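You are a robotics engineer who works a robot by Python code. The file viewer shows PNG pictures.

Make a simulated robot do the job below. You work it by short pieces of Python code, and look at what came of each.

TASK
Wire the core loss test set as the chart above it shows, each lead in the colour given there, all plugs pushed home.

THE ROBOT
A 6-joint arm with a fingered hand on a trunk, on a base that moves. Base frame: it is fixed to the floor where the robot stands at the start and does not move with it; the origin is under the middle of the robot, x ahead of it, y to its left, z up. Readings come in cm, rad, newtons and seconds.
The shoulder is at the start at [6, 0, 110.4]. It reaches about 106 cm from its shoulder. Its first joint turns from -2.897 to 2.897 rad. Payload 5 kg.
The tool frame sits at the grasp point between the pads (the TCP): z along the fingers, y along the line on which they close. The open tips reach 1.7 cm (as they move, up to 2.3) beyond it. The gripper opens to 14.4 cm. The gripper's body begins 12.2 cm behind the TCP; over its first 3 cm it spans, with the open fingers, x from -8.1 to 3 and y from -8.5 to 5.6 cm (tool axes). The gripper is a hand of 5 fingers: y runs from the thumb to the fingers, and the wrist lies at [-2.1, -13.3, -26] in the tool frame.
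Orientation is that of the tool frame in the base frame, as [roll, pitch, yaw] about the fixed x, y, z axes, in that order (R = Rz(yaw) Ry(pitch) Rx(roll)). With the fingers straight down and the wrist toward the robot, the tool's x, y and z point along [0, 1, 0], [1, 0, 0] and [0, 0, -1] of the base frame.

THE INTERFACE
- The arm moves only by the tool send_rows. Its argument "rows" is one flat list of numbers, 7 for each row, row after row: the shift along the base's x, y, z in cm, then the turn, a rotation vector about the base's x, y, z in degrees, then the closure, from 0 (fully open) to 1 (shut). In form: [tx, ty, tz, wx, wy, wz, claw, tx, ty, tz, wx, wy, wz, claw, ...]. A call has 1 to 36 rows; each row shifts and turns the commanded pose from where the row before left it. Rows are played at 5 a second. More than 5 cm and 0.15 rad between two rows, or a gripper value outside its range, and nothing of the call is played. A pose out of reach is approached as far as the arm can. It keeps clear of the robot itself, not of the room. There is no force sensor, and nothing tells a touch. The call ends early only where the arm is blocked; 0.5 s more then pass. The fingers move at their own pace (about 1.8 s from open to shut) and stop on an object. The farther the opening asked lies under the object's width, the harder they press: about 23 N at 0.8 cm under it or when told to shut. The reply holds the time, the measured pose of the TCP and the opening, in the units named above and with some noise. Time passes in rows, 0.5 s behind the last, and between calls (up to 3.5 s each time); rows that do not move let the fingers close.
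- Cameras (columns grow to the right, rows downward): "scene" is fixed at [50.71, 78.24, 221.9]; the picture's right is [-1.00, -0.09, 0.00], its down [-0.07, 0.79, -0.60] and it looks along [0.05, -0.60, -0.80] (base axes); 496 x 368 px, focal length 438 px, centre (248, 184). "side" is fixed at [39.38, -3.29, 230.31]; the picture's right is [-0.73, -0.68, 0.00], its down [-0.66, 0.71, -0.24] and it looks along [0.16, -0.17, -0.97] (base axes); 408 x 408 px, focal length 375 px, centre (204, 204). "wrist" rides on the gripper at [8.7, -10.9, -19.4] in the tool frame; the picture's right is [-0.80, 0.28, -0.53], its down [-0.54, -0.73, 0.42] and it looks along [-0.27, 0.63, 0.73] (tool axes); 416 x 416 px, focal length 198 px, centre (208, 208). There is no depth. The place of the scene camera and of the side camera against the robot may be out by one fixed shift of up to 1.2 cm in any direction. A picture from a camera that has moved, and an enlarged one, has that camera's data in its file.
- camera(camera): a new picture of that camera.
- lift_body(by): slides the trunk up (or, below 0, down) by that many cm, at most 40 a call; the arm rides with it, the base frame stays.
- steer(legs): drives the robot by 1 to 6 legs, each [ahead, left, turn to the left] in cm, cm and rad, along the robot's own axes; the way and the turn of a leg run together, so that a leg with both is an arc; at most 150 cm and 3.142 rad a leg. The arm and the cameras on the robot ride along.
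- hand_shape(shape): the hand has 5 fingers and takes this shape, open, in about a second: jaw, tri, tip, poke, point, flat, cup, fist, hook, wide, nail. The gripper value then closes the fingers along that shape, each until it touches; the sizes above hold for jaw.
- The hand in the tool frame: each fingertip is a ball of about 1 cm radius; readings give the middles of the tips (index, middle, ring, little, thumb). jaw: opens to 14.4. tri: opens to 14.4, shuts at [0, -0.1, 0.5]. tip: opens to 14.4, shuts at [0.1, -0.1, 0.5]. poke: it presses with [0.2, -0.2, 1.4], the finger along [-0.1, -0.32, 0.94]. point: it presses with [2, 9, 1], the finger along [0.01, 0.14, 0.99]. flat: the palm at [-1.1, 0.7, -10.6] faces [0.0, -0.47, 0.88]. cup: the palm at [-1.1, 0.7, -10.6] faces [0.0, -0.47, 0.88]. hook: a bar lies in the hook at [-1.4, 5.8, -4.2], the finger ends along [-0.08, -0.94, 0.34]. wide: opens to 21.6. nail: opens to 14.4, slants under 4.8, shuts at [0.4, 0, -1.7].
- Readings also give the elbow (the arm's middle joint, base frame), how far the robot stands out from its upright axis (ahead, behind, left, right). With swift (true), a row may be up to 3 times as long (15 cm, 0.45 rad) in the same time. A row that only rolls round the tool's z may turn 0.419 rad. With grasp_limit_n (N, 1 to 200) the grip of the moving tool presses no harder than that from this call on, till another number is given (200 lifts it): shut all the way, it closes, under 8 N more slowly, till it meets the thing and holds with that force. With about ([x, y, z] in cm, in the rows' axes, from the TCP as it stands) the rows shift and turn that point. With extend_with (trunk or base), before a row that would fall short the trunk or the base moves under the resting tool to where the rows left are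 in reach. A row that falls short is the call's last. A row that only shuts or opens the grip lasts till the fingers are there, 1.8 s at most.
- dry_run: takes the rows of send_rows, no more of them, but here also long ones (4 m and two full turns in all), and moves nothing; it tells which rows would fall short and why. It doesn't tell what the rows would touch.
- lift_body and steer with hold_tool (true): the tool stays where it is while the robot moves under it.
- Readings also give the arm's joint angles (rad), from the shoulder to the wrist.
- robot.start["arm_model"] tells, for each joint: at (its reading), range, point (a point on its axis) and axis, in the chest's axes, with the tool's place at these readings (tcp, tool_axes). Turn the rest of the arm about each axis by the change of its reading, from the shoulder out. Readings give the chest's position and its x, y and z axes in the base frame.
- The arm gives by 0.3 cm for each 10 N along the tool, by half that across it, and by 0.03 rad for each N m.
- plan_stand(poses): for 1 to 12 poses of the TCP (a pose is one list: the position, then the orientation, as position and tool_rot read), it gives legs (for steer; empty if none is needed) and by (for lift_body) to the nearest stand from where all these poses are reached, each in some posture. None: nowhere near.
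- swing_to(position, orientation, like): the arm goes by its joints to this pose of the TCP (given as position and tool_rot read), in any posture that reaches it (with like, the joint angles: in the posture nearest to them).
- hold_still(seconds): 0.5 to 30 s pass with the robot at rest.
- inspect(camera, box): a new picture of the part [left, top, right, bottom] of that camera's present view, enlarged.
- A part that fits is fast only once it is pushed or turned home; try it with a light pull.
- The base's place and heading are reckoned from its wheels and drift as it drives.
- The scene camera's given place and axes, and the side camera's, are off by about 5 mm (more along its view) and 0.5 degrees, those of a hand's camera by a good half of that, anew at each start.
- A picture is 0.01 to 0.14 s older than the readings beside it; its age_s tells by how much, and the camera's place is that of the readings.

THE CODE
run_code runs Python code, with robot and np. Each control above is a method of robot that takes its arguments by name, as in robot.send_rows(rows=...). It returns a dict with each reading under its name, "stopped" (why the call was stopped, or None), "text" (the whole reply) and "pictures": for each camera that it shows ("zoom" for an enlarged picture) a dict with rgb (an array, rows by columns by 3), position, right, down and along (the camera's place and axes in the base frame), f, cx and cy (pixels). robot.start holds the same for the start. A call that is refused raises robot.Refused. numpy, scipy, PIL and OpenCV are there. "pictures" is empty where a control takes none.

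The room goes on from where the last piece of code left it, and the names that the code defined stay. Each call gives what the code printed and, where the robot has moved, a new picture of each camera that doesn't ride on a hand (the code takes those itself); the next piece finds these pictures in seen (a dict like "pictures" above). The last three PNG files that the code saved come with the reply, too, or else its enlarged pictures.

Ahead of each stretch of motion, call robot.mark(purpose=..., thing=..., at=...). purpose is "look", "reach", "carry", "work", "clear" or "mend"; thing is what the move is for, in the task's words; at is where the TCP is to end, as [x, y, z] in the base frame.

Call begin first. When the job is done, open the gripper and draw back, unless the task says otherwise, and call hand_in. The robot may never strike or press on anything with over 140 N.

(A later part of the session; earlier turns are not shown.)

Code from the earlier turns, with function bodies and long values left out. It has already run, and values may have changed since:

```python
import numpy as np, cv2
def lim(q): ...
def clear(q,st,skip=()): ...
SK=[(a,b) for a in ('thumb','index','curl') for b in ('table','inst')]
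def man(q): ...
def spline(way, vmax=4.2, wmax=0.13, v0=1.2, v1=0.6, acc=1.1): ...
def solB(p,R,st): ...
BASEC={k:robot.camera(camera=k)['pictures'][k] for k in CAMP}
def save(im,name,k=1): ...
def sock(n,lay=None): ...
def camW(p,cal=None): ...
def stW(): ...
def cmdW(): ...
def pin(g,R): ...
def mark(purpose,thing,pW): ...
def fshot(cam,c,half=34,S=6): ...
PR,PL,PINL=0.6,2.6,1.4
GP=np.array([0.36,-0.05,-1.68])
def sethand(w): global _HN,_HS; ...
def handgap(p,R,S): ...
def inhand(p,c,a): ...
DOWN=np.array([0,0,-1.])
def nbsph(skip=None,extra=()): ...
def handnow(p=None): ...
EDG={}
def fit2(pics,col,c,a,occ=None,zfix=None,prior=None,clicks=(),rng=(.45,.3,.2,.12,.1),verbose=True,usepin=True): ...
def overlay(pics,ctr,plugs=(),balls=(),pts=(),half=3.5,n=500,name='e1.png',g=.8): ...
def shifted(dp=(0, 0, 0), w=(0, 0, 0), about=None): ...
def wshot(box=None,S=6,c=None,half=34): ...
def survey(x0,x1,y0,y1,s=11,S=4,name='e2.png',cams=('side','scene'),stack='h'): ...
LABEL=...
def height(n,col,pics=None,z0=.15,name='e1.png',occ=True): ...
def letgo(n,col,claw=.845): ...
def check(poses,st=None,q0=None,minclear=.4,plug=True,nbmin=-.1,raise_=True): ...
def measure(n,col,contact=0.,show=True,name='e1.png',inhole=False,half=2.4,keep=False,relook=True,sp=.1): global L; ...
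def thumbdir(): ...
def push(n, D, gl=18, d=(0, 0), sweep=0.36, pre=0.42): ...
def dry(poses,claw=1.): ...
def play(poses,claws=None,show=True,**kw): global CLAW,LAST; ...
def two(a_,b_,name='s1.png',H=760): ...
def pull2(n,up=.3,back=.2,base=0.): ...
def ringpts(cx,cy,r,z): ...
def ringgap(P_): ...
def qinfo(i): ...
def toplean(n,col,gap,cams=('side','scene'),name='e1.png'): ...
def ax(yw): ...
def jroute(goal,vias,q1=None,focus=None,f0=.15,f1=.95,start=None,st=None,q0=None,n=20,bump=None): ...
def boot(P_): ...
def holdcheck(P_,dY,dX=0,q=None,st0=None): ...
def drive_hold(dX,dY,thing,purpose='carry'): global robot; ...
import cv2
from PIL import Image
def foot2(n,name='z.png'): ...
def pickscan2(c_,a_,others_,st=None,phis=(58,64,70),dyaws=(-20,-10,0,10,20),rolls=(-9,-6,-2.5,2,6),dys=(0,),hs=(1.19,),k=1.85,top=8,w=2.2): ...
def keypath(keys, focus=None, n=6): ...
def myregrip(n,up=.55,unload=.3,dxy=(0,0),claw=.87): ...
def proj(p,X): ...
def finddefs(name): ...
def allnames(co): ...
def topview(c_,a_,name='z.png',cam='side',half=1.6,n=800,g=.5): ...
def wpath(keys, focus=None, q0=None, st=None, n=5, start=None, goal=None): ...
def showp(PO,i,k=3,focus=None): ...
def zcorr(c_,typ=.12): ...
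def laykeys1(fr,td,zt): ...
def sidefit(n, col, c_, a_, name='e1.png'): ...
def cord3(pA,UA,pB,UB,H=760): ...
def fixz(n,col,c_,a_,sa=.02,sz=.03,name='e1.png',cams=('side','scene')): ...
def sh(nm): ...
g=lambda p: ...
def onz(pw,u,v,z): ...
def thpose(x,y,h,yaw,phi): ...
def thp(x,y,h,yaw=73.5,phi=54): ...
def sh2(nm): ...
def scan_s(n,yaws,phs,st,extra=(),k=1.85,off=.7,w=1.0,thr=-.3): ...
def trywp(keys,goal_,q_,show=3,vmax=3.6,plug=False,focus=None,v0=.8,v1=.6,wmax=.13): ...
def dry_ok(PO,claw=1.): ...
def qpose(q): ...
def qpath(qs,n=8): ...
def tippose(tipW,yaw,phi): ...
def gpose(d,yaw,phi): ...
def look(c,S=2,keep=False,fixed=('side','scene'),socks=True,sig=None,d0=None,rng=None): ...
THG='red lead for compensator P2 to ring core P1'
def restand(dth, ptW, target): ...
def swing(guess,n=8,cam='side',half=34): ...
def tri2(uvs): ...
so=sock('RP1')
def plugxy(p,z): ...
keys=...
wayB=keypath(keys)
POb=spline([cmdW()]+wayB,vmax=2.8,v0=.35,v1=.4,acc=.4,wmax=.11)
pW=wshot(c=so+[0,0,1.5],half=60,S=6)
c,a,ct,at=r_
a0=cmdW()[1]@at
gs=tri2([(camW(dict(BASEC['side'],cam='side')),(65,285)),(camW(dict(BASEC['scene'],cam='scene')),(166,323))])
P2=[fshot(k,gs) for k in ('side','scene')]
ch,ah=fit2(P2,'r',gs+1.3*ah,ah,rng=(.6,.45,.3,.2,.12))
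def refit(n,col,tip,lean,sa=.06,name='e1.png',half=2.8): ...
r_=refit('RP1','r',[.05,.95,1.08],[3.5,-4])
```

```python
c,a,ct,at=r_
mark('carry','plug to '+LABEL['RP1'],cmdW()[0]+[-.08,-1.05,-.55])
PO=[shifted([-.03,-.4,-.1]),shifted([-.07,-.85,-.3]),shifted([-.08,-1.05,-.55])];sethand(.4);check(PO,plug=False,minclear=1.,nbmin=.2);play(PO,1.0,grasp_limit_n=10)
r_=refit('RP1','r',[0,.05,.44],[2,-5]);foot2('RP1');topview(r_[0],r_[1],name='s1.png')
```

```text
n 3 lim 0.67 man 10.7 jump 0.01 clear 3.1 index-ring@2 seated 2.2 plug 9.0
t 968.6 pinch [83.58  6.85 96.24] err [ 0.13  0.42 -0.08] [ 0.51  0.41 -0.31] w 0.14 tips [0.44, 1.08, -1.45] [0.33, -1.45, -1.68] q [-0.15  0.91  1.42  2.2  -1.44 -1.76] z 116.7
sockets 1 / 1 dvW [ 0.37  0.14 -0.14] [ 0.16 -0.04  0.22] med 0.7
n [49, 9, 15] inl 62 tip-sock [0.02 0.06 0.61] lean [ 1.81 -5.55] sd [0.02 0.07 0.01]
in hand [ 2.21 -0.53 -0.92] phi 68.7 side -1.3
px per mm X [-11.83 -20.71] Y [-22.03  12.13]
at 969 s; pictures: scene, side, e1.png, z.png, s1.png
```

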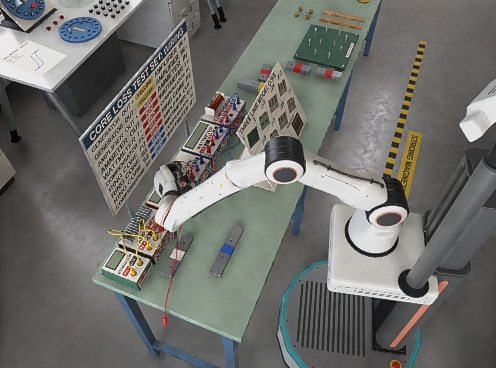

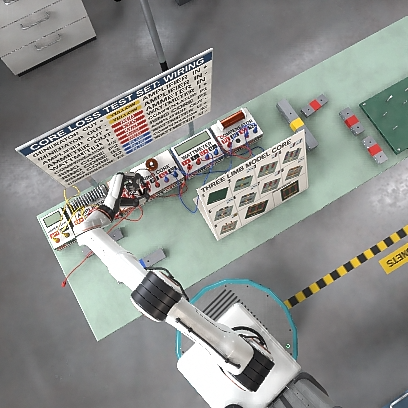

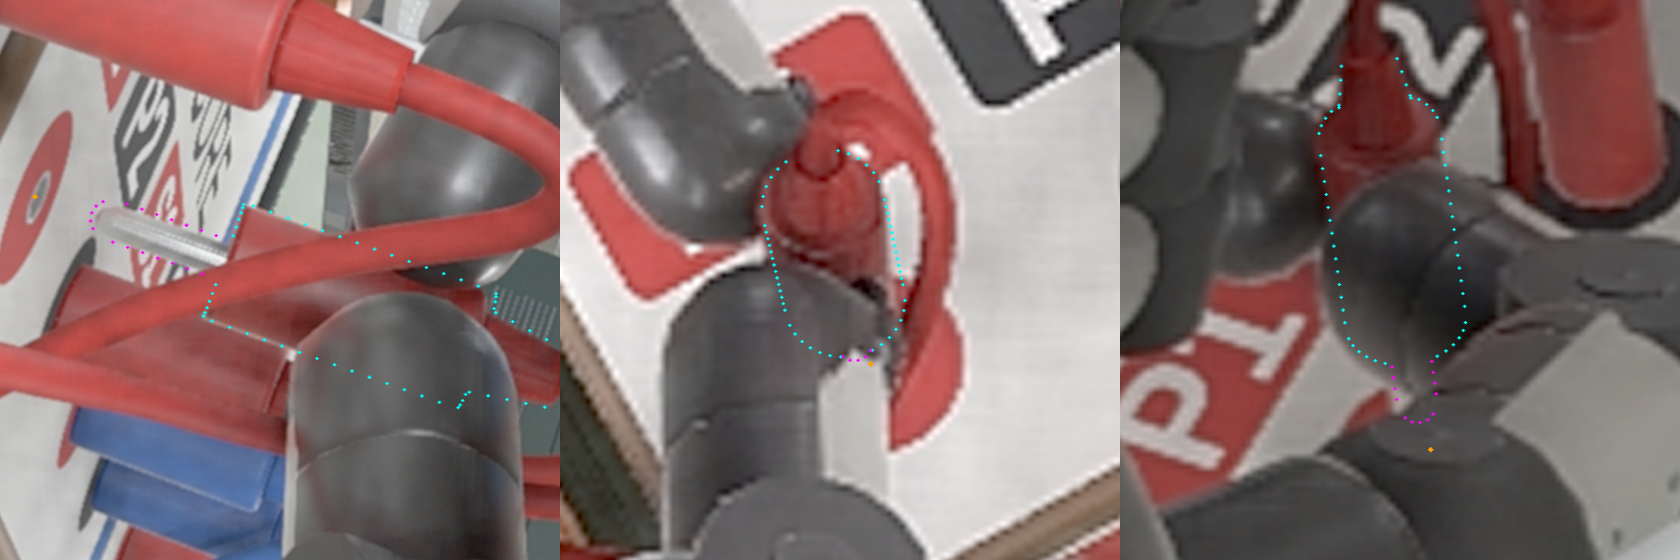

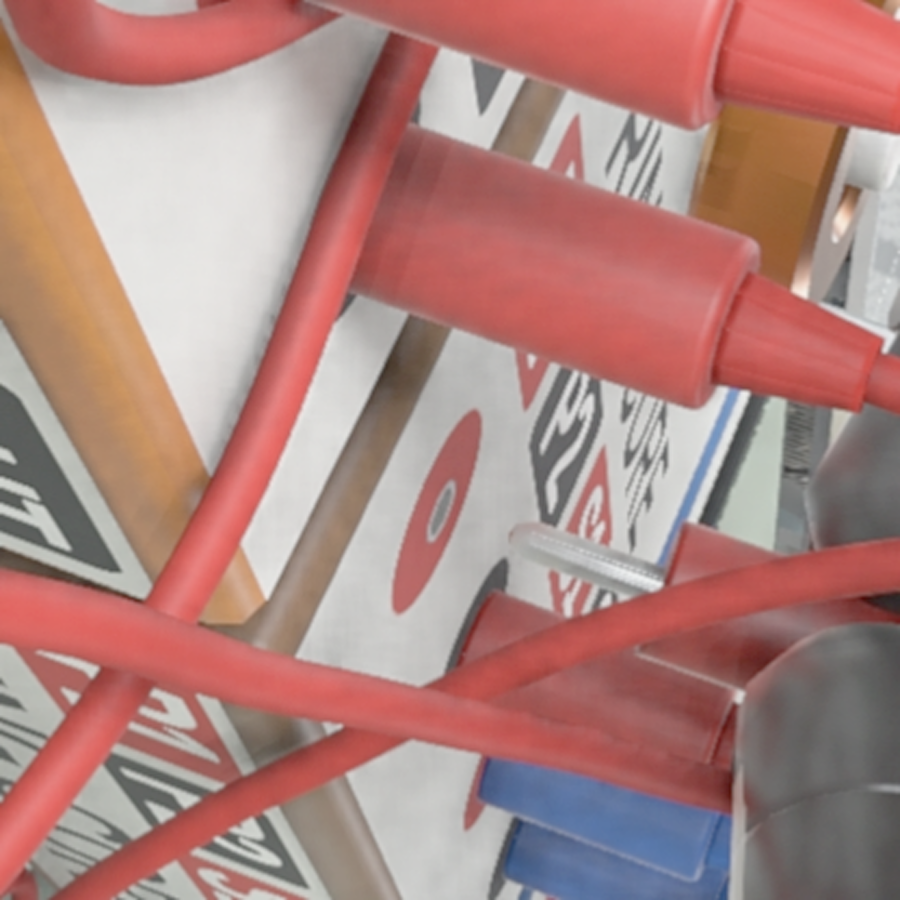

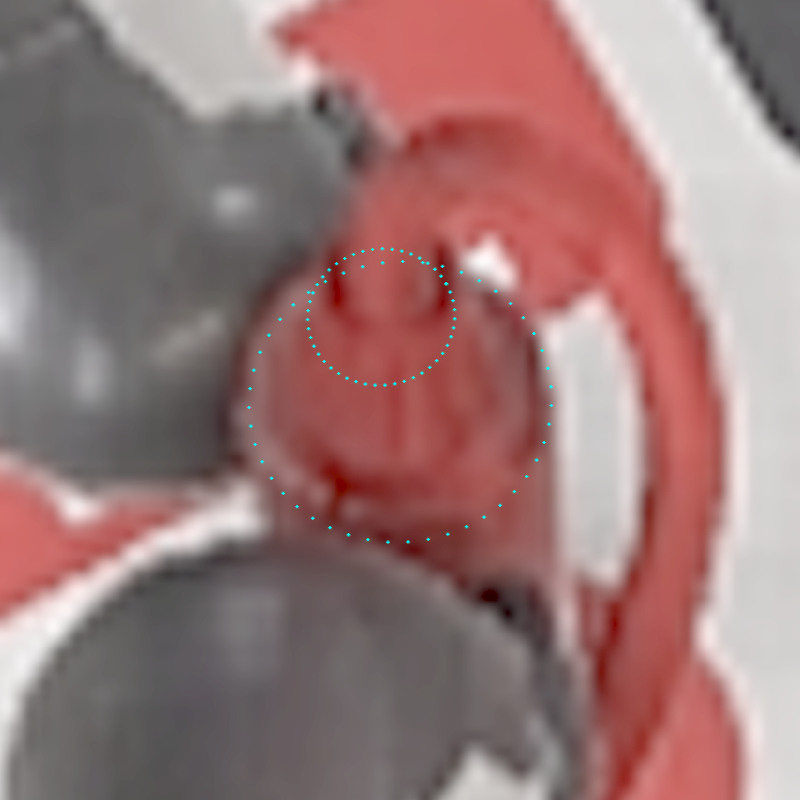

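```python
PO=[shifted([.02,-.14,-.35]),shifted([.02,-.15,-.55]),shifted([.02,-.15,-.85]),shifted([.02,-.17,-1.12])];sethand(.4);check(PO,plug=False,minclear=1.,nbmin=.2)
mark('work','plug into '+LABEL['RP1'],PO[-1][0]);play(PO,1.0,grasp_limit_n=10)
foot2('RP1')
ps=fshot('side',so+[0,0,1],half=10);pS=fshot('scene',so+[0,0,1],half=10);im_=overlay([ps,pS],so+[0,0,2.5],[(so+[0,0,.9],DOWN)],pts=[so],half=3,n=650,g=.6,name='e1.png')
```

```text
n 4 lim 0.69 man 10.7 jump 0.01 clear 2.4 index-ring@3 seated 1.8 plug 9.0
t 970.1 pinch [83.71  6.77 95.24] err [0.24 0.52 0.04] [ 0.51  0.41 -0.31] w 0.15 tips [0.44, 1.08, -1.45] [0.13, -1.37, -1.65] q [-0.15  0.93  1.42  2.19 -1.44 -1.75] z 116.7
at 970 s; pictures: scene, side, z.png, e1.png
```

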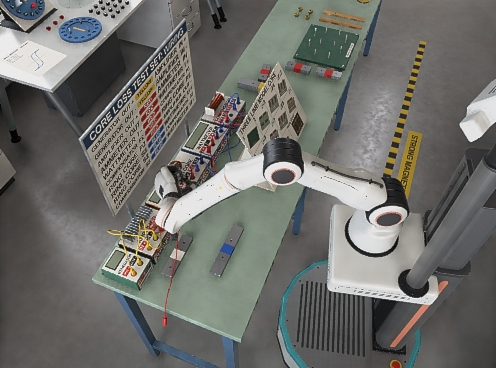

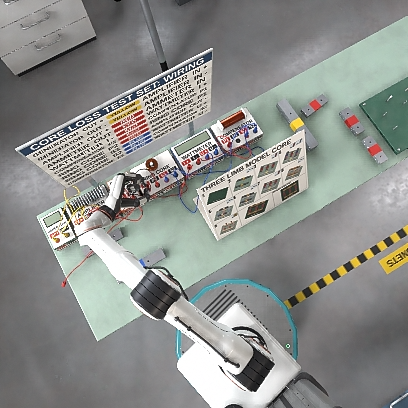

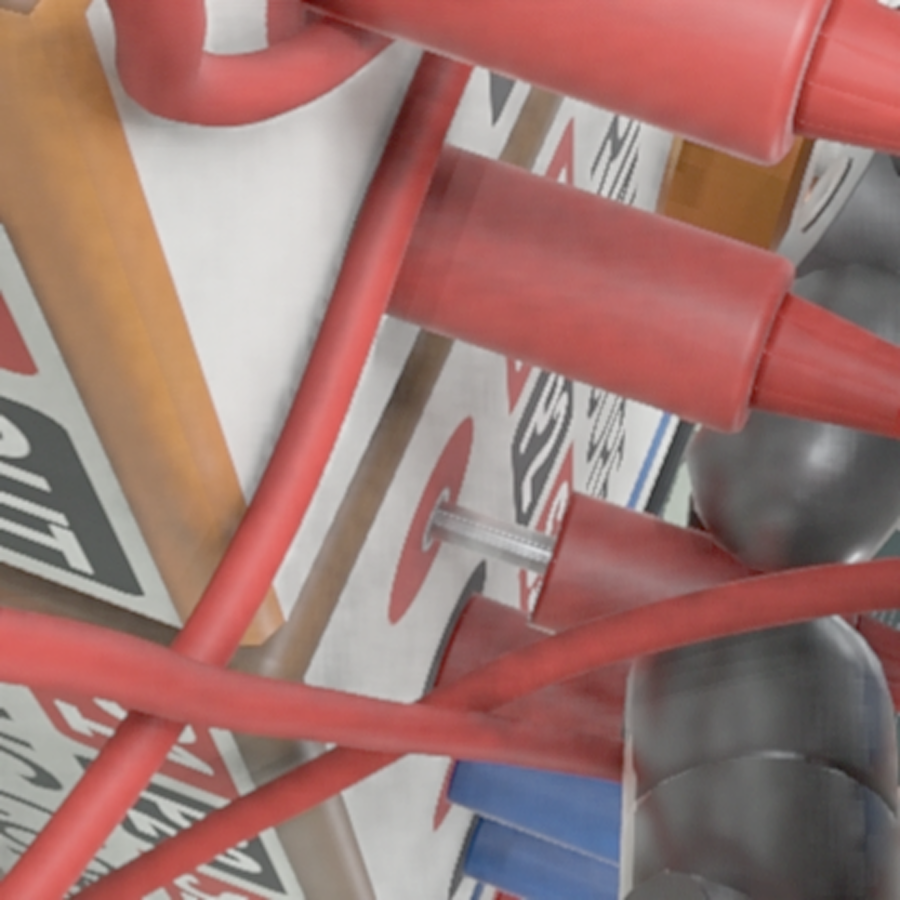

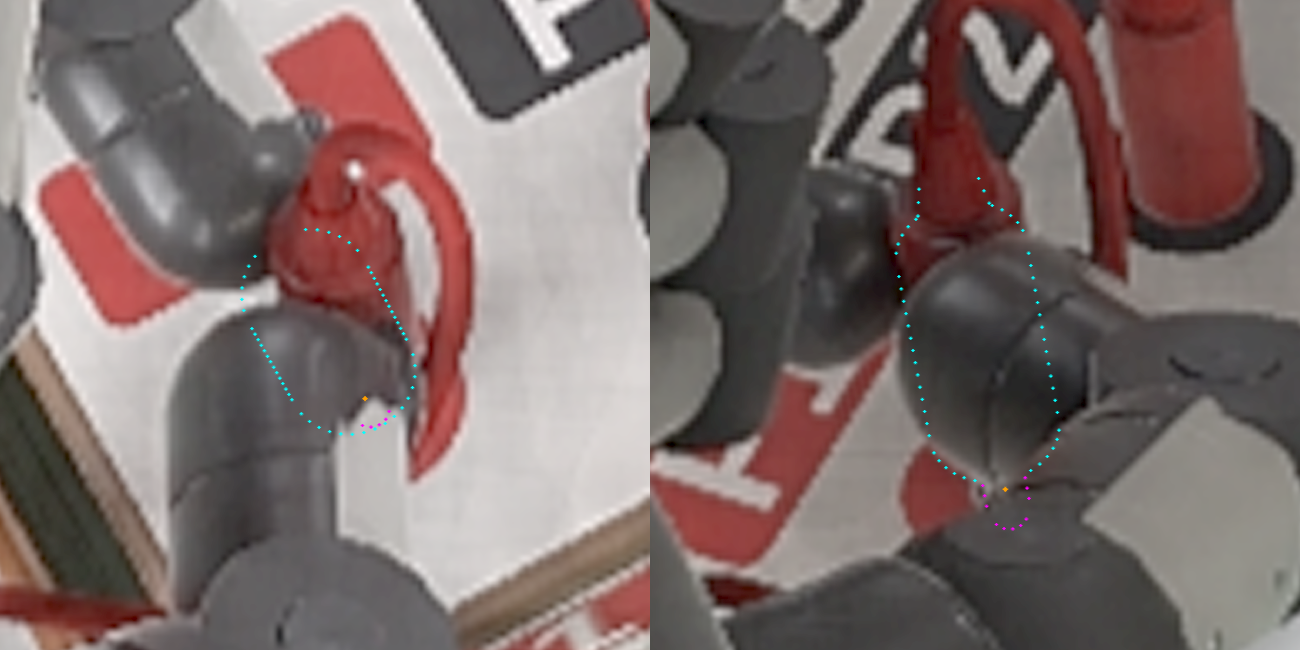

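```python
PO=[shifted([-.07,.16,-.12]),shifted([-.13,.3,-.3]),shifted([-.14,.3,-.5])];sethand(.4);check(PO,plug=False,minclear=1.,nbmin=.2)
mark('work','plug into '+LABEL['RP1'],PO[-1][0]+[0,0,-.55]);play(PO,1.0,grasp_limit_n=12,show=False)
push('RP1',.62,gl=18,d=(0,-.1),sweep=.3,pre=.45)
foot2('RP1')
ps=fshot('side',so+[0,0,1],half=10);pS=fshot('scene',so+[0,0,1],half=10);im_=overlay([ps,pS],so+[0,0,2.],[(so,DOWN)],pts=[so],half=3,n=650,g=.6,name='e1.png')
```

```text
n 3 lim 0.69 man 10.7 jump 0.00 clear 2.5 index-ring@0 seated 1.6 plug 9.0
t 972.6 pinch [83.38  7.04 93.86] err [0.35 0.53 0.23] [ 0.52 -0.01 -0.12] w 0.13 tips [0.44, 1.08, -1.45] [0.09, -1.38, -1.8] q [-0.15  0.95  1.42  2.18 -1.44 -1.72] z 116.7
at 973 s; pictures: scene, side, z.png, e1.png
```

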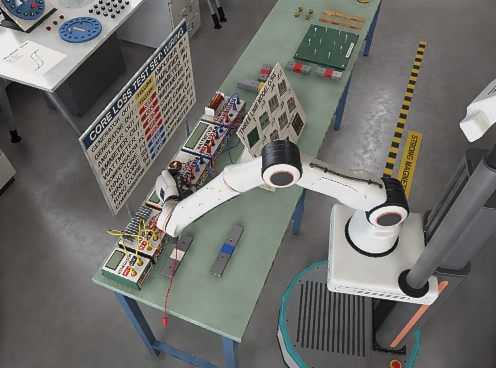

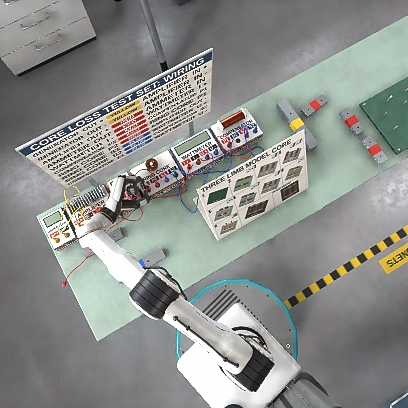

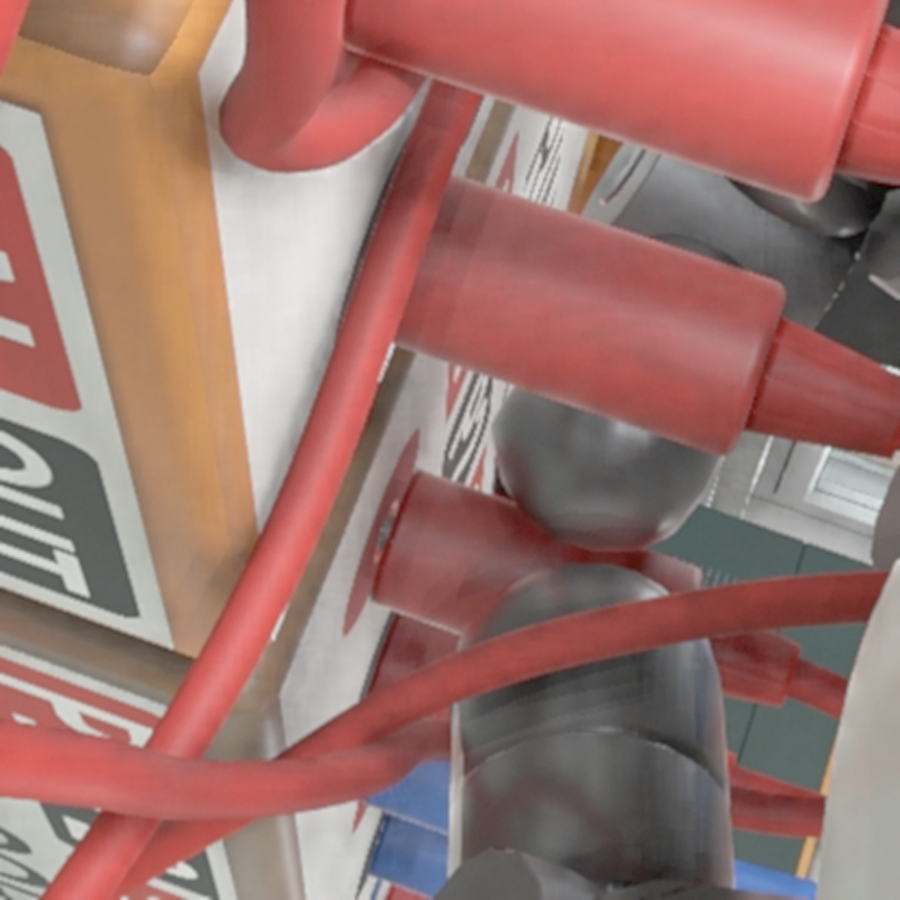

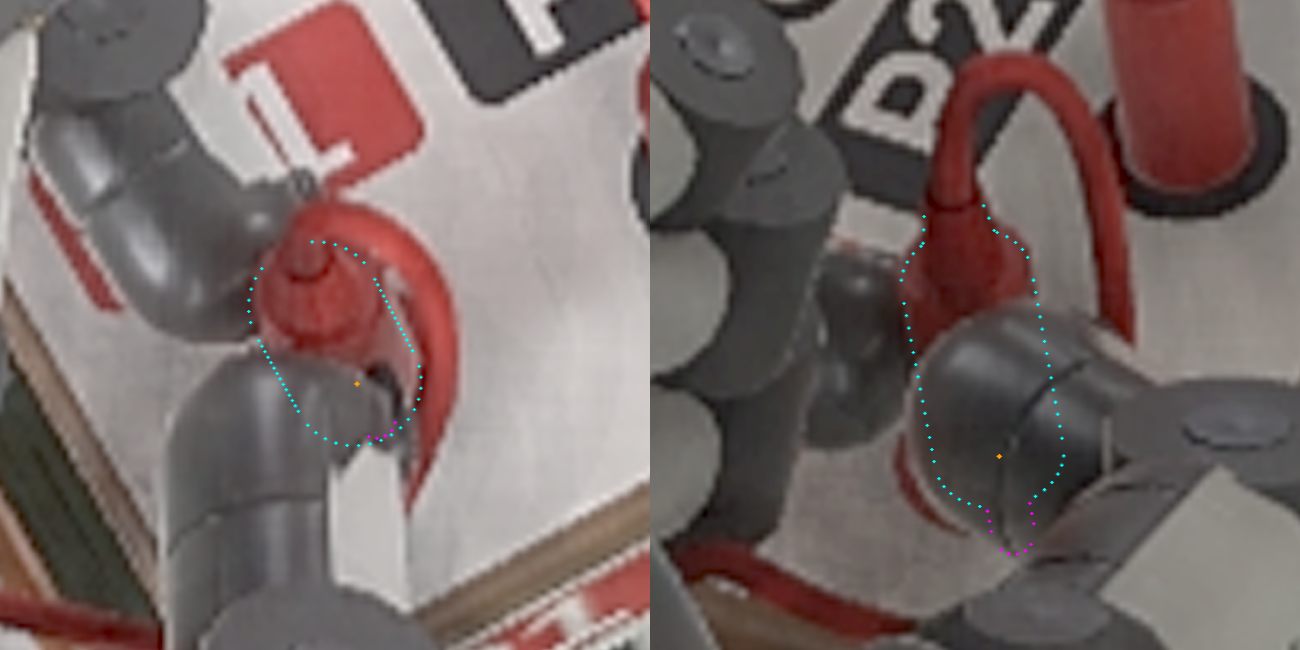

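```python
pc,Rc=cmdW();gp0=pc+Rc@GP;yw=79;fw=np.array([np.cos(np.radians(yw+180)),np.sin(np.radians(yw+180)),0]);tb=thumbdir()
rel=lambda d:(pc+np.asarray(d,float),Rc)
back=-tb*.22
PO=[rel(back*.6+[0,0,.25]),rel(back+[0,0,.35]),rel(back+[0,0,.35]),rel(back+fw*.3+[0,0,.65]),rel(back+fw*.68+[0,0,.85]),rel(back+fw*.68+[0,0,.85])]
sethand(2.0);i=check(PO,minclear=1.,plug=False,nbmin=.1);print(handgap(PO[-1][0]+[.3,.4,-.5],Rc,nbsph()))
mark('work','plug in '+LABEL['RP1'],PO[-1][0]);play(PO,[1,.86,.86,.86,.86,.86],grasp_limit_n=8,show=False);play([PO[-1]]*2,1.0,grasp_limit_n=10)
foot2('RP1')
ps=fshot('side',so+[0,0,1],half=10);pS=fshot('scene',so+[0,0,1],half=10);im_=overlay([ps,pS],so+[0,0,2.],[(so,DOWN)],pts=[so],half=3,n=650,g=.6,name='e1.png')
```

```text
n 6 lim 0.70 man 10.7 jump 0.01 clear 1.5 index-ring@4 seated 0.8 plug 9.0
{'palm': 1.09, 'thumb': 1.33, 'index': 1.93, 'curl': 2.41, 'cam': 4.48}
t 976.0 pinch [83.3   6.32 94.38] err [ 0.17  0.52 -0.09] [ 0.45  0.39 -0.32] w 0.63 tips [0.52, 1.19, -1.65] [0.27, -1.6, -1.71] q [-0.14  0.93  1.44  2.17 -1.43 -1.73] z 116.7
at 976 s; pictures: scene, side, z.png, e1.png
```

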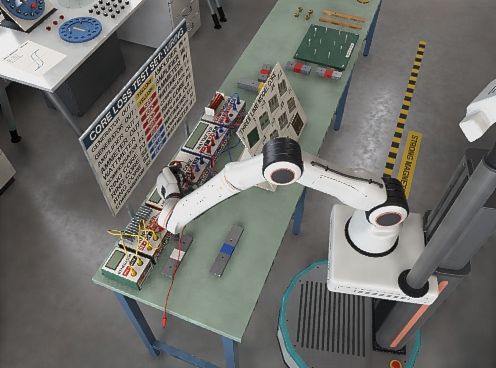

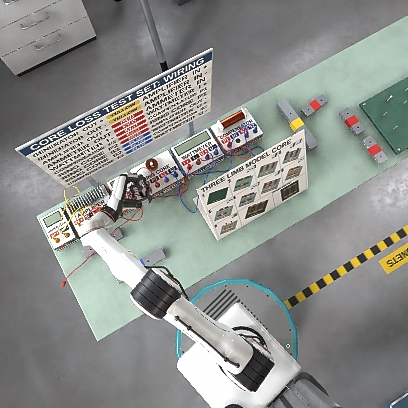

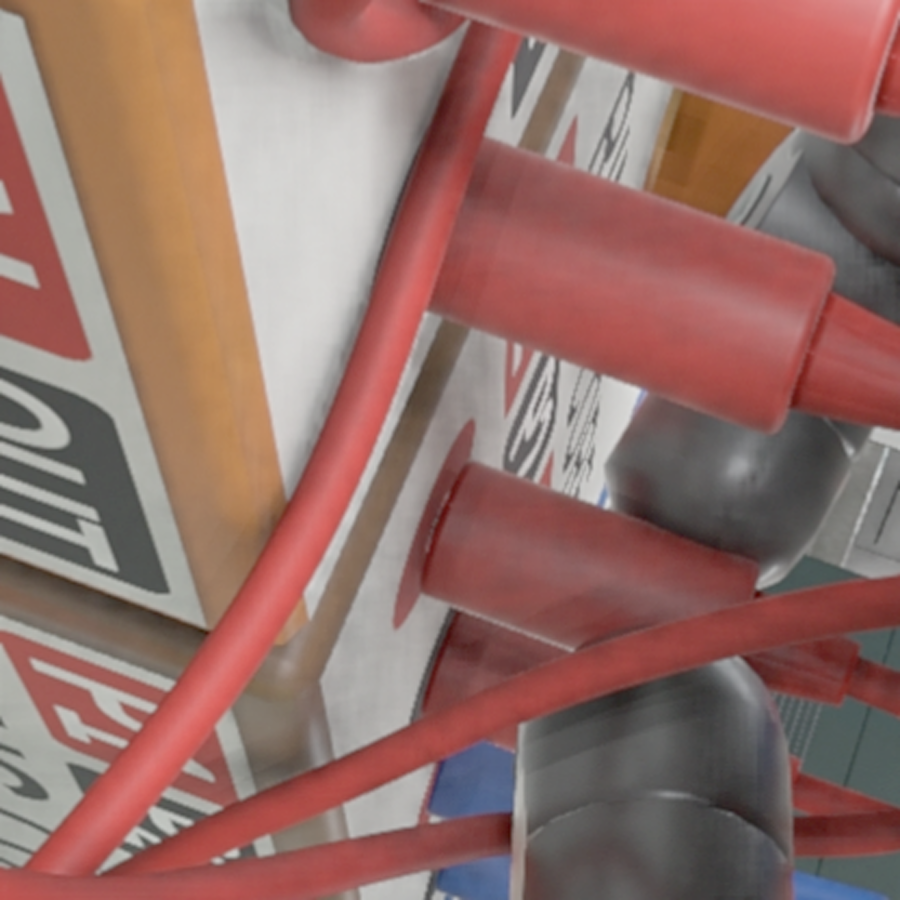

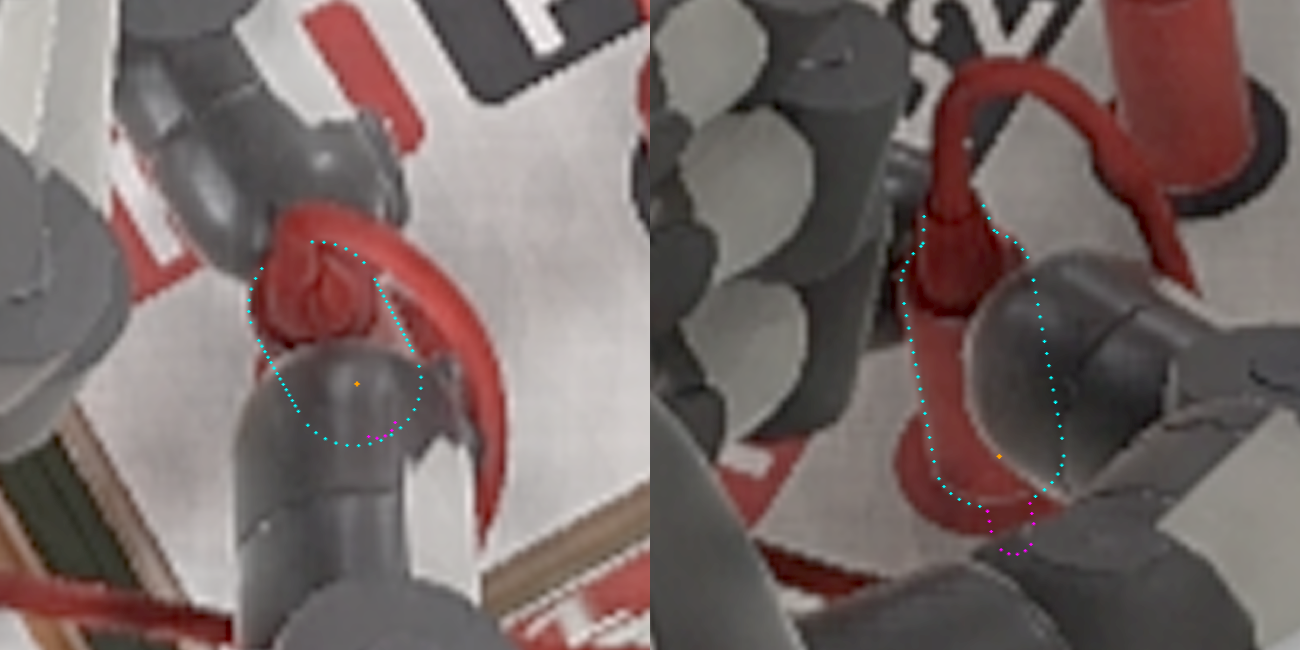

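```python
push('RP1',.28,gl=21,d=(0,0),sweep=.25,pre=.45)
foot2('RP1')
```

```text
t 977.4 pinch [83.13  6.34 94.14] err [0.26 0.49 0.39] [ 0.52  0.04 -0.22] w 0.56 tips [0.48, 1.15, -1.5] [0.33, -1.56, -1.91] q [-0.14  0.93  1.44  2.17 -1.43 -1.72] z 116.7
at 977 s; pictures: scene, side, z.png
```

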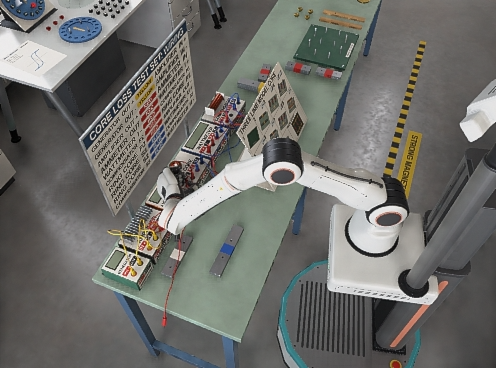

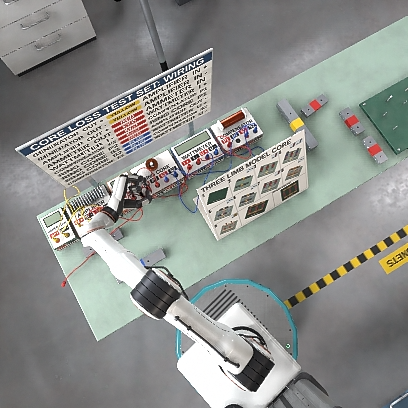

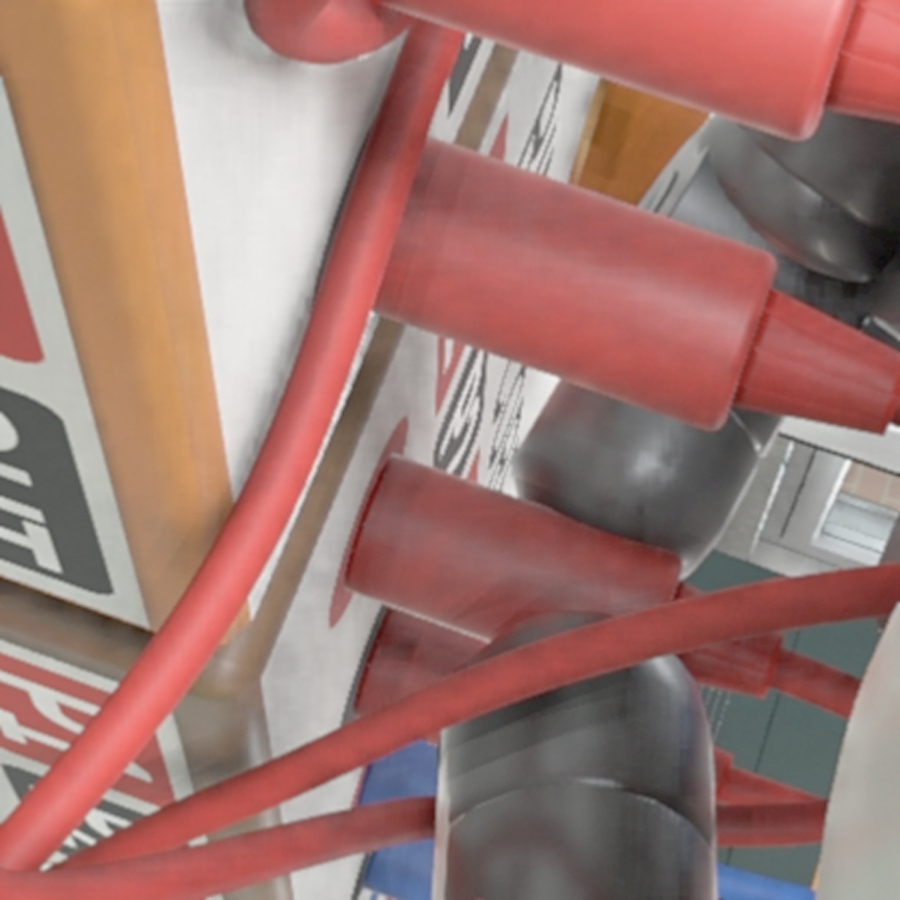

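```python
pull2('RP1',base=-.09)
foot2('RP1')
```

```text
t 978.5 pinch [83.1   6.31 94.34] err [ 0.03  0.5  -0.19] [ 0.5   0.31 -0.28] w 0.56 tips [0.4, 1.27, -1.48] [0.41, -1.58, -1.83] q [-0.14  0.93  1.44  2.17 -1.43 -1.73] z 116.69
at 978 s; pictures: scene, side, z.png
```

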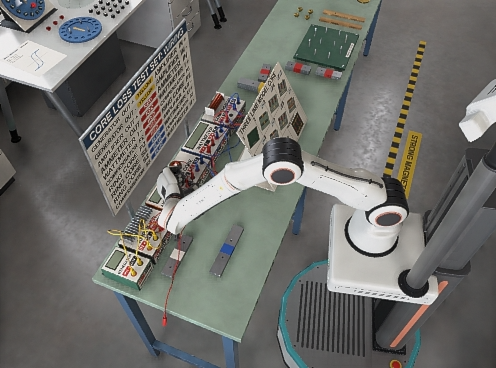

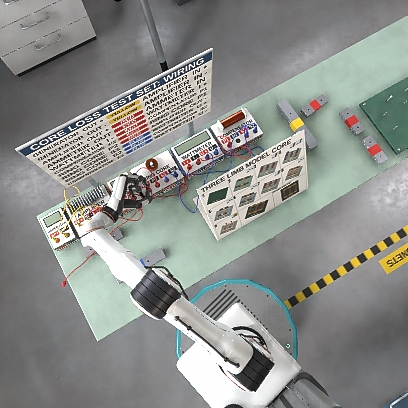

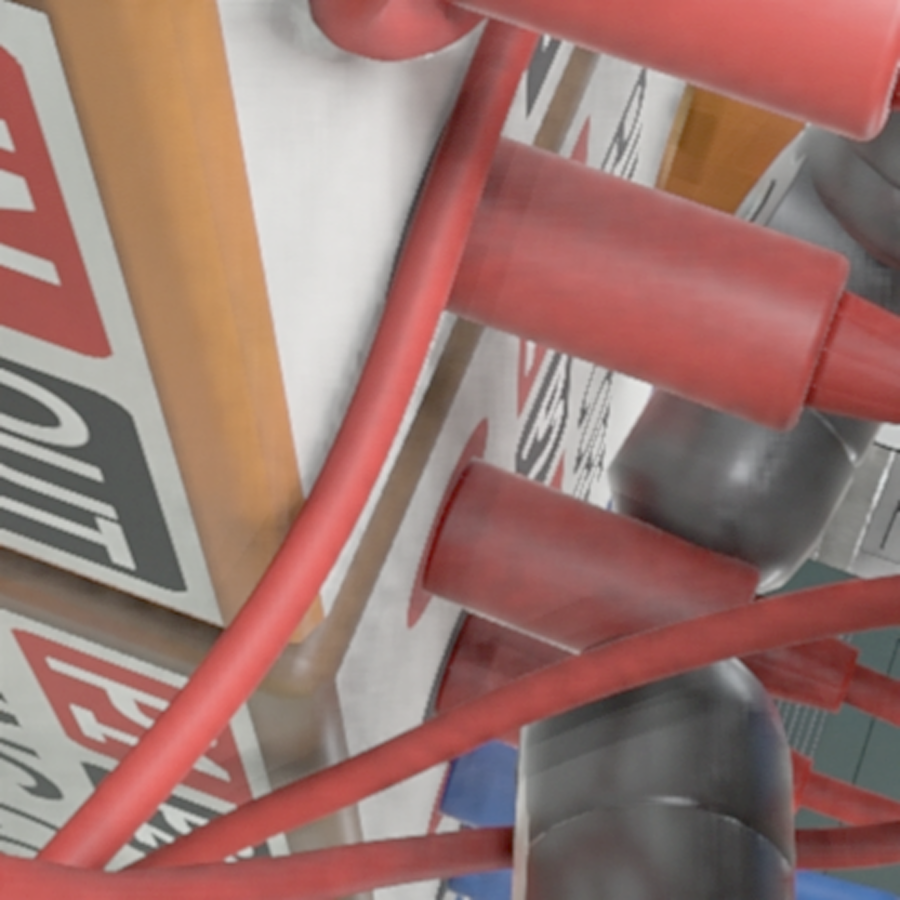

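```python
letgo('RP1','r')
def hangfit(guess,ah,name='s1.png'):
    P2=[fshot(k,guess) for k in ('side','scene')];ch,ah=fit2(P2,'r',guess,ah,rng=(.9,.6,.45,.3,.2,.12),occ=handnow());overlay(P2,ch-1.3*ah,[(ch,ah)],half=5,n=500,name=name);return ch,ah
ch,ah=hangfit(np.array([69.3,53.3,81.1]),ah)
st=stW();print(SK)
def airgoal(c_,a_,phi,yaw=None,k=2.05,off=.25,back=0.,roll=0.):
    # pinch on a plug in the air: plug axis a_, the hand on the side 'yaw'
    yaw=np.degrees(np.arctan2(a_[1],a_[0])) if yaw is None else yaw
    h=np.array([np.cos(np.radians(yaw)),np.sin(np.radians(yaw)),0]);y=np.cross(h,[0,0,1.]);y-=(y@a_)*a_;y/=np.linalg.norm(y);d=np.cross(y,a_)*-1
    if d@h>0 and abs(a_[2])>.5:d=-d
    f=np.radians(phi);x=np.sin(f)*a_-np.cos(f)*d;z=np.cos(f)*a_+np.sin(f)*d;R=np.stack([x,np.cross(z,x),z],1)
    g_=c_-k*a_-(off+back)*d+.15*R[:,1];return pin(g_,R),d
sethand(3.)
for c_,pt in ((ch,61),(np.array([69.8,53.,77.]),78),(np.array([70,52.3,73.]),86)):
    a_=np.array([np.cos(np.radians(98))*np.cos(np.radians(pt)),np.sin(np.radians(98))*np.cos(np.radians(pt)),-np.sin(np.radians(pt))])
    for ph in (50,56):
        o=[]
        for yw in (90,100,110):
            P_,d=airgoal(c_,a_,ph,yw);q=solB(*P_,st)
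            o.append('none' if q is None else '%.1f %s-%s l%.2f m%.1f q4 %.1f'%(*clear(q,st,()),lim(q),man(q),q[3]))
        print(pt,ph,np.round(d,2),o)
```

```text
plug c [69.54 53.41 81.68] yaw 101.1 pitch 57.5 n [59, 72] inl 131 tip sd [0.02 0.02 0.03] ang sd [0.5  0.42]
[('thumb', 'table'), ('thumb', 'inst'), ('index', 'table'), ('index', 'inst'), ('curl', 'table'), ('curl', 'inst')]
61 50 [ 0.3  -0.83 -0.48] ['0.9 curl-table l0.31 m8.5 q4 2.5', '0.5 thumb-table l0.55 m8.3 q4 2.3', '-0.2 thumb-table l0.84 m7.6 q4 2.0']
61 56 [ 0.3  -0.83 -0.48] ['1.3 curl-table l0.27 m8.1 q4 2.6', '0.6 thumb-table l0.50 m8.6 q4 2.4', '-0.1 thumb-table l0.76 m8.4 q4 2.1']
78 50 [ 0.33 -0.92 -0.2 ] ['0.3 curl-table l0.21 m5.8 q4 2.7', '0.3 curl-table l0.43 m7.7 q4 2.4', '0.3 curl-table l0.68 m8.5 q4 2.2']
78 56 [ 0.33 -0.92 -0.2 ] ['1.1 curl-table l0.15 m3.7 q4 2.7', '1.1 curl-table l0.39 m6.9 q4 2.5', '1.0 curl-table l0.63 m8.4 q4 2.2']
86 50 [ 0.34 -0.94 -0.07] ['none', '0.8 curl-table l0.39 m5.8 q4 2.5', '0.8 curl-table l0.62 m7.8 q4 2.2']
86 56 [ 0.34 -0.94 -0.07] ['none', '1.6 curl-table l0.34 m4.0 q4 2.5', '1.6 curl-table l0.59 m7.1 q4 2.3']
at 980 s; pictures: scene, side, s1.png
```

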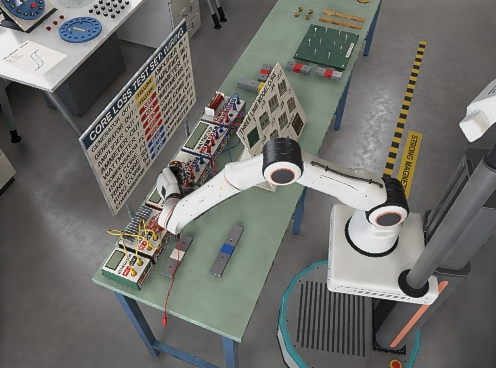

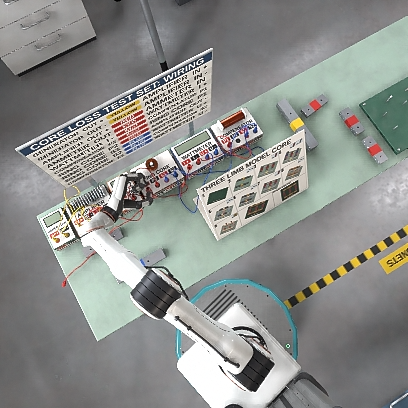

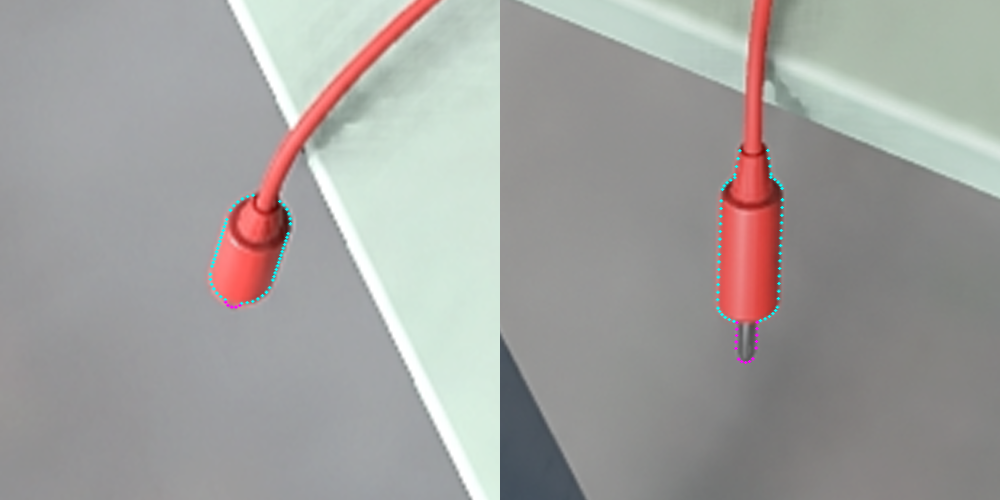

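```python
sethand(2.2);g0=cmdW()[0]+cmdW()[1]@GP
a_=np.array([np.cos(np.radians(99))*np.cos(np.radians(65)),np.sin(np.radians(99))*np.cos(np.radians(65)),-np.sin(np.radians(65))])
Ph,d=airgoal(np.array([69.6,53.4,80.5]),a_,56,97,back=5.5);qh=solB(*Ph,st);print(np.round(qh,2),Ph[0]+Ph[1]@GP)
keys=[(g0+[.1,1.5,1.6],None),(g0+[-.5,3,6.5],None),([79,19,104],(2.25,-1.45,-1.72)),([73,40,102],(2.35,-1.35,-1.5)),([69.8,54,94.5],(qh[3],qh[4],qh[5]))]
PO,i=trywp(keys,Ph,qh,show=3,vmax=3.4);dry(PO)
```

```text
[-0.78  1.2   0.95  2.59 -1.33 -1.61] [69.25 57.74 84.78]
n 23 lim 0.27 man 7.0 jump 0.08 clear 2.6 index-ring@0 seated 0.6 plug 9.0
[83.  7. 95.] (80, 87, -1) [-0.16  0.91  1.46  2.15 -1.43 -1.71] 2.6 index-ring
[ 82.  11. 102.] (83, 83, -3) [-0.23  0.73  1.57  2.17 -1.43 -1.72] 6.3 index-chart
[ 78.  21. 104.] (88, 80, -3) [-0.38  0.67  1.59  2.26 -1.45 -1.71] 9.7 index-chart
[ 76.  30. 103.] (91, 71, -7) [-0.52  0.65  1.6   2.3  -1.4  -1.6 ] 12.2 index-fins
[ 73.  40. 102.] (93, 61, -9) [-0.63  0.67  1.54  2.35 -1.35 -1.5 ] 13.5 thumb-wh
[71. 49. 99.] (93, 55, -5) [-0.7   0.8   1.34  2.5  -1.33 -1.57] 13.2 index-wh
[70. 56. 92.] (95, 53, -1) [-0.76  1.01  1.11  2.59 -1.33 -1.61] 14.1 palm-inst
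[69. 58. 86.] (96, 54, -1) [-0.78  1.17  0.97  2.59 -1.33 -1.61] 10.8 palm-table
every row is in reach
fingertips at the last pose, as now bent (base frame): [[88.8, 32.8, 84.5], [86.5, 34.6, 89.8], [85.8, 33.3, 92.0], [85.5, 32.3, 93.6], [84.4, 33.7, 84.8]]
at 980 s; pictures: scene, side
```

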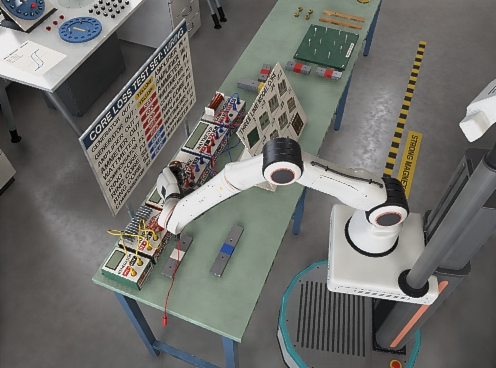

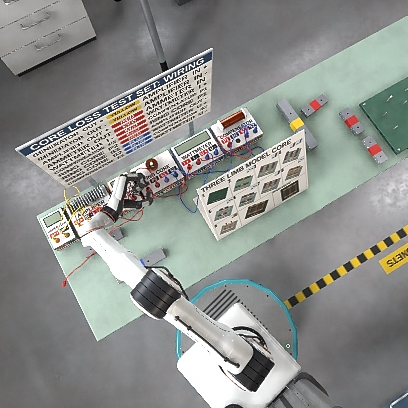

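```python
dry_ok(PO)
mark('clear','plug in '+LABEL['RP1'],PO[3][0]);play(PO[:4],.845,show=False)
mark('reach',THG,PO[-1][0]);play(PO[4:],[.845]*4+[.8]*(len(PO)-8))
imh=height('RP1','r',name=None);save(imh,'e1.png')
gq=np.array([69.6,53,80.])
P2=[fshot(k,gq) for k in ('side','scene')]+[wshot(c=gq,half=60)];im_=overlay(P2,gq,[(ch,ah)],half=8,n=550,name='s1.png')
ps=fshot('side',sock('MO')+[-4,4,1],half=60,S=6);pS=fshot('scene',sock('MO')+[-4,4,1],half=60,S=6);two(g(ps),g(pS),'e2.png',900)
```

```text
every row is in reach
fingertips at the last pose, as now bent (base frame): [[88.8, 32.8, 84.5], [86.5, 34.6, 89.8], [85.8, 33.3, 92.0], [85.5, 32.3, 93.6], [84.4, 33.7, 84.8]]
t 986.1 pinch [69.46 58.29 84.54] err [ 0.2   0.56 -0.25] [ 0.23  0.48 -0.09] w 2.63 tips [0.31, 2.45, -1.65] [0.33, -2.53, -1.68] q [-0.78  1.21  0.91  2.61 -1.33 -1.63] z 116.77
RP1 gap -0.07 sd 0.05 lean [-0.51 -0.4 ] n [8, 30]
at 986 s; pictures: scene, side, e1.png, s1.png, e2.png
```

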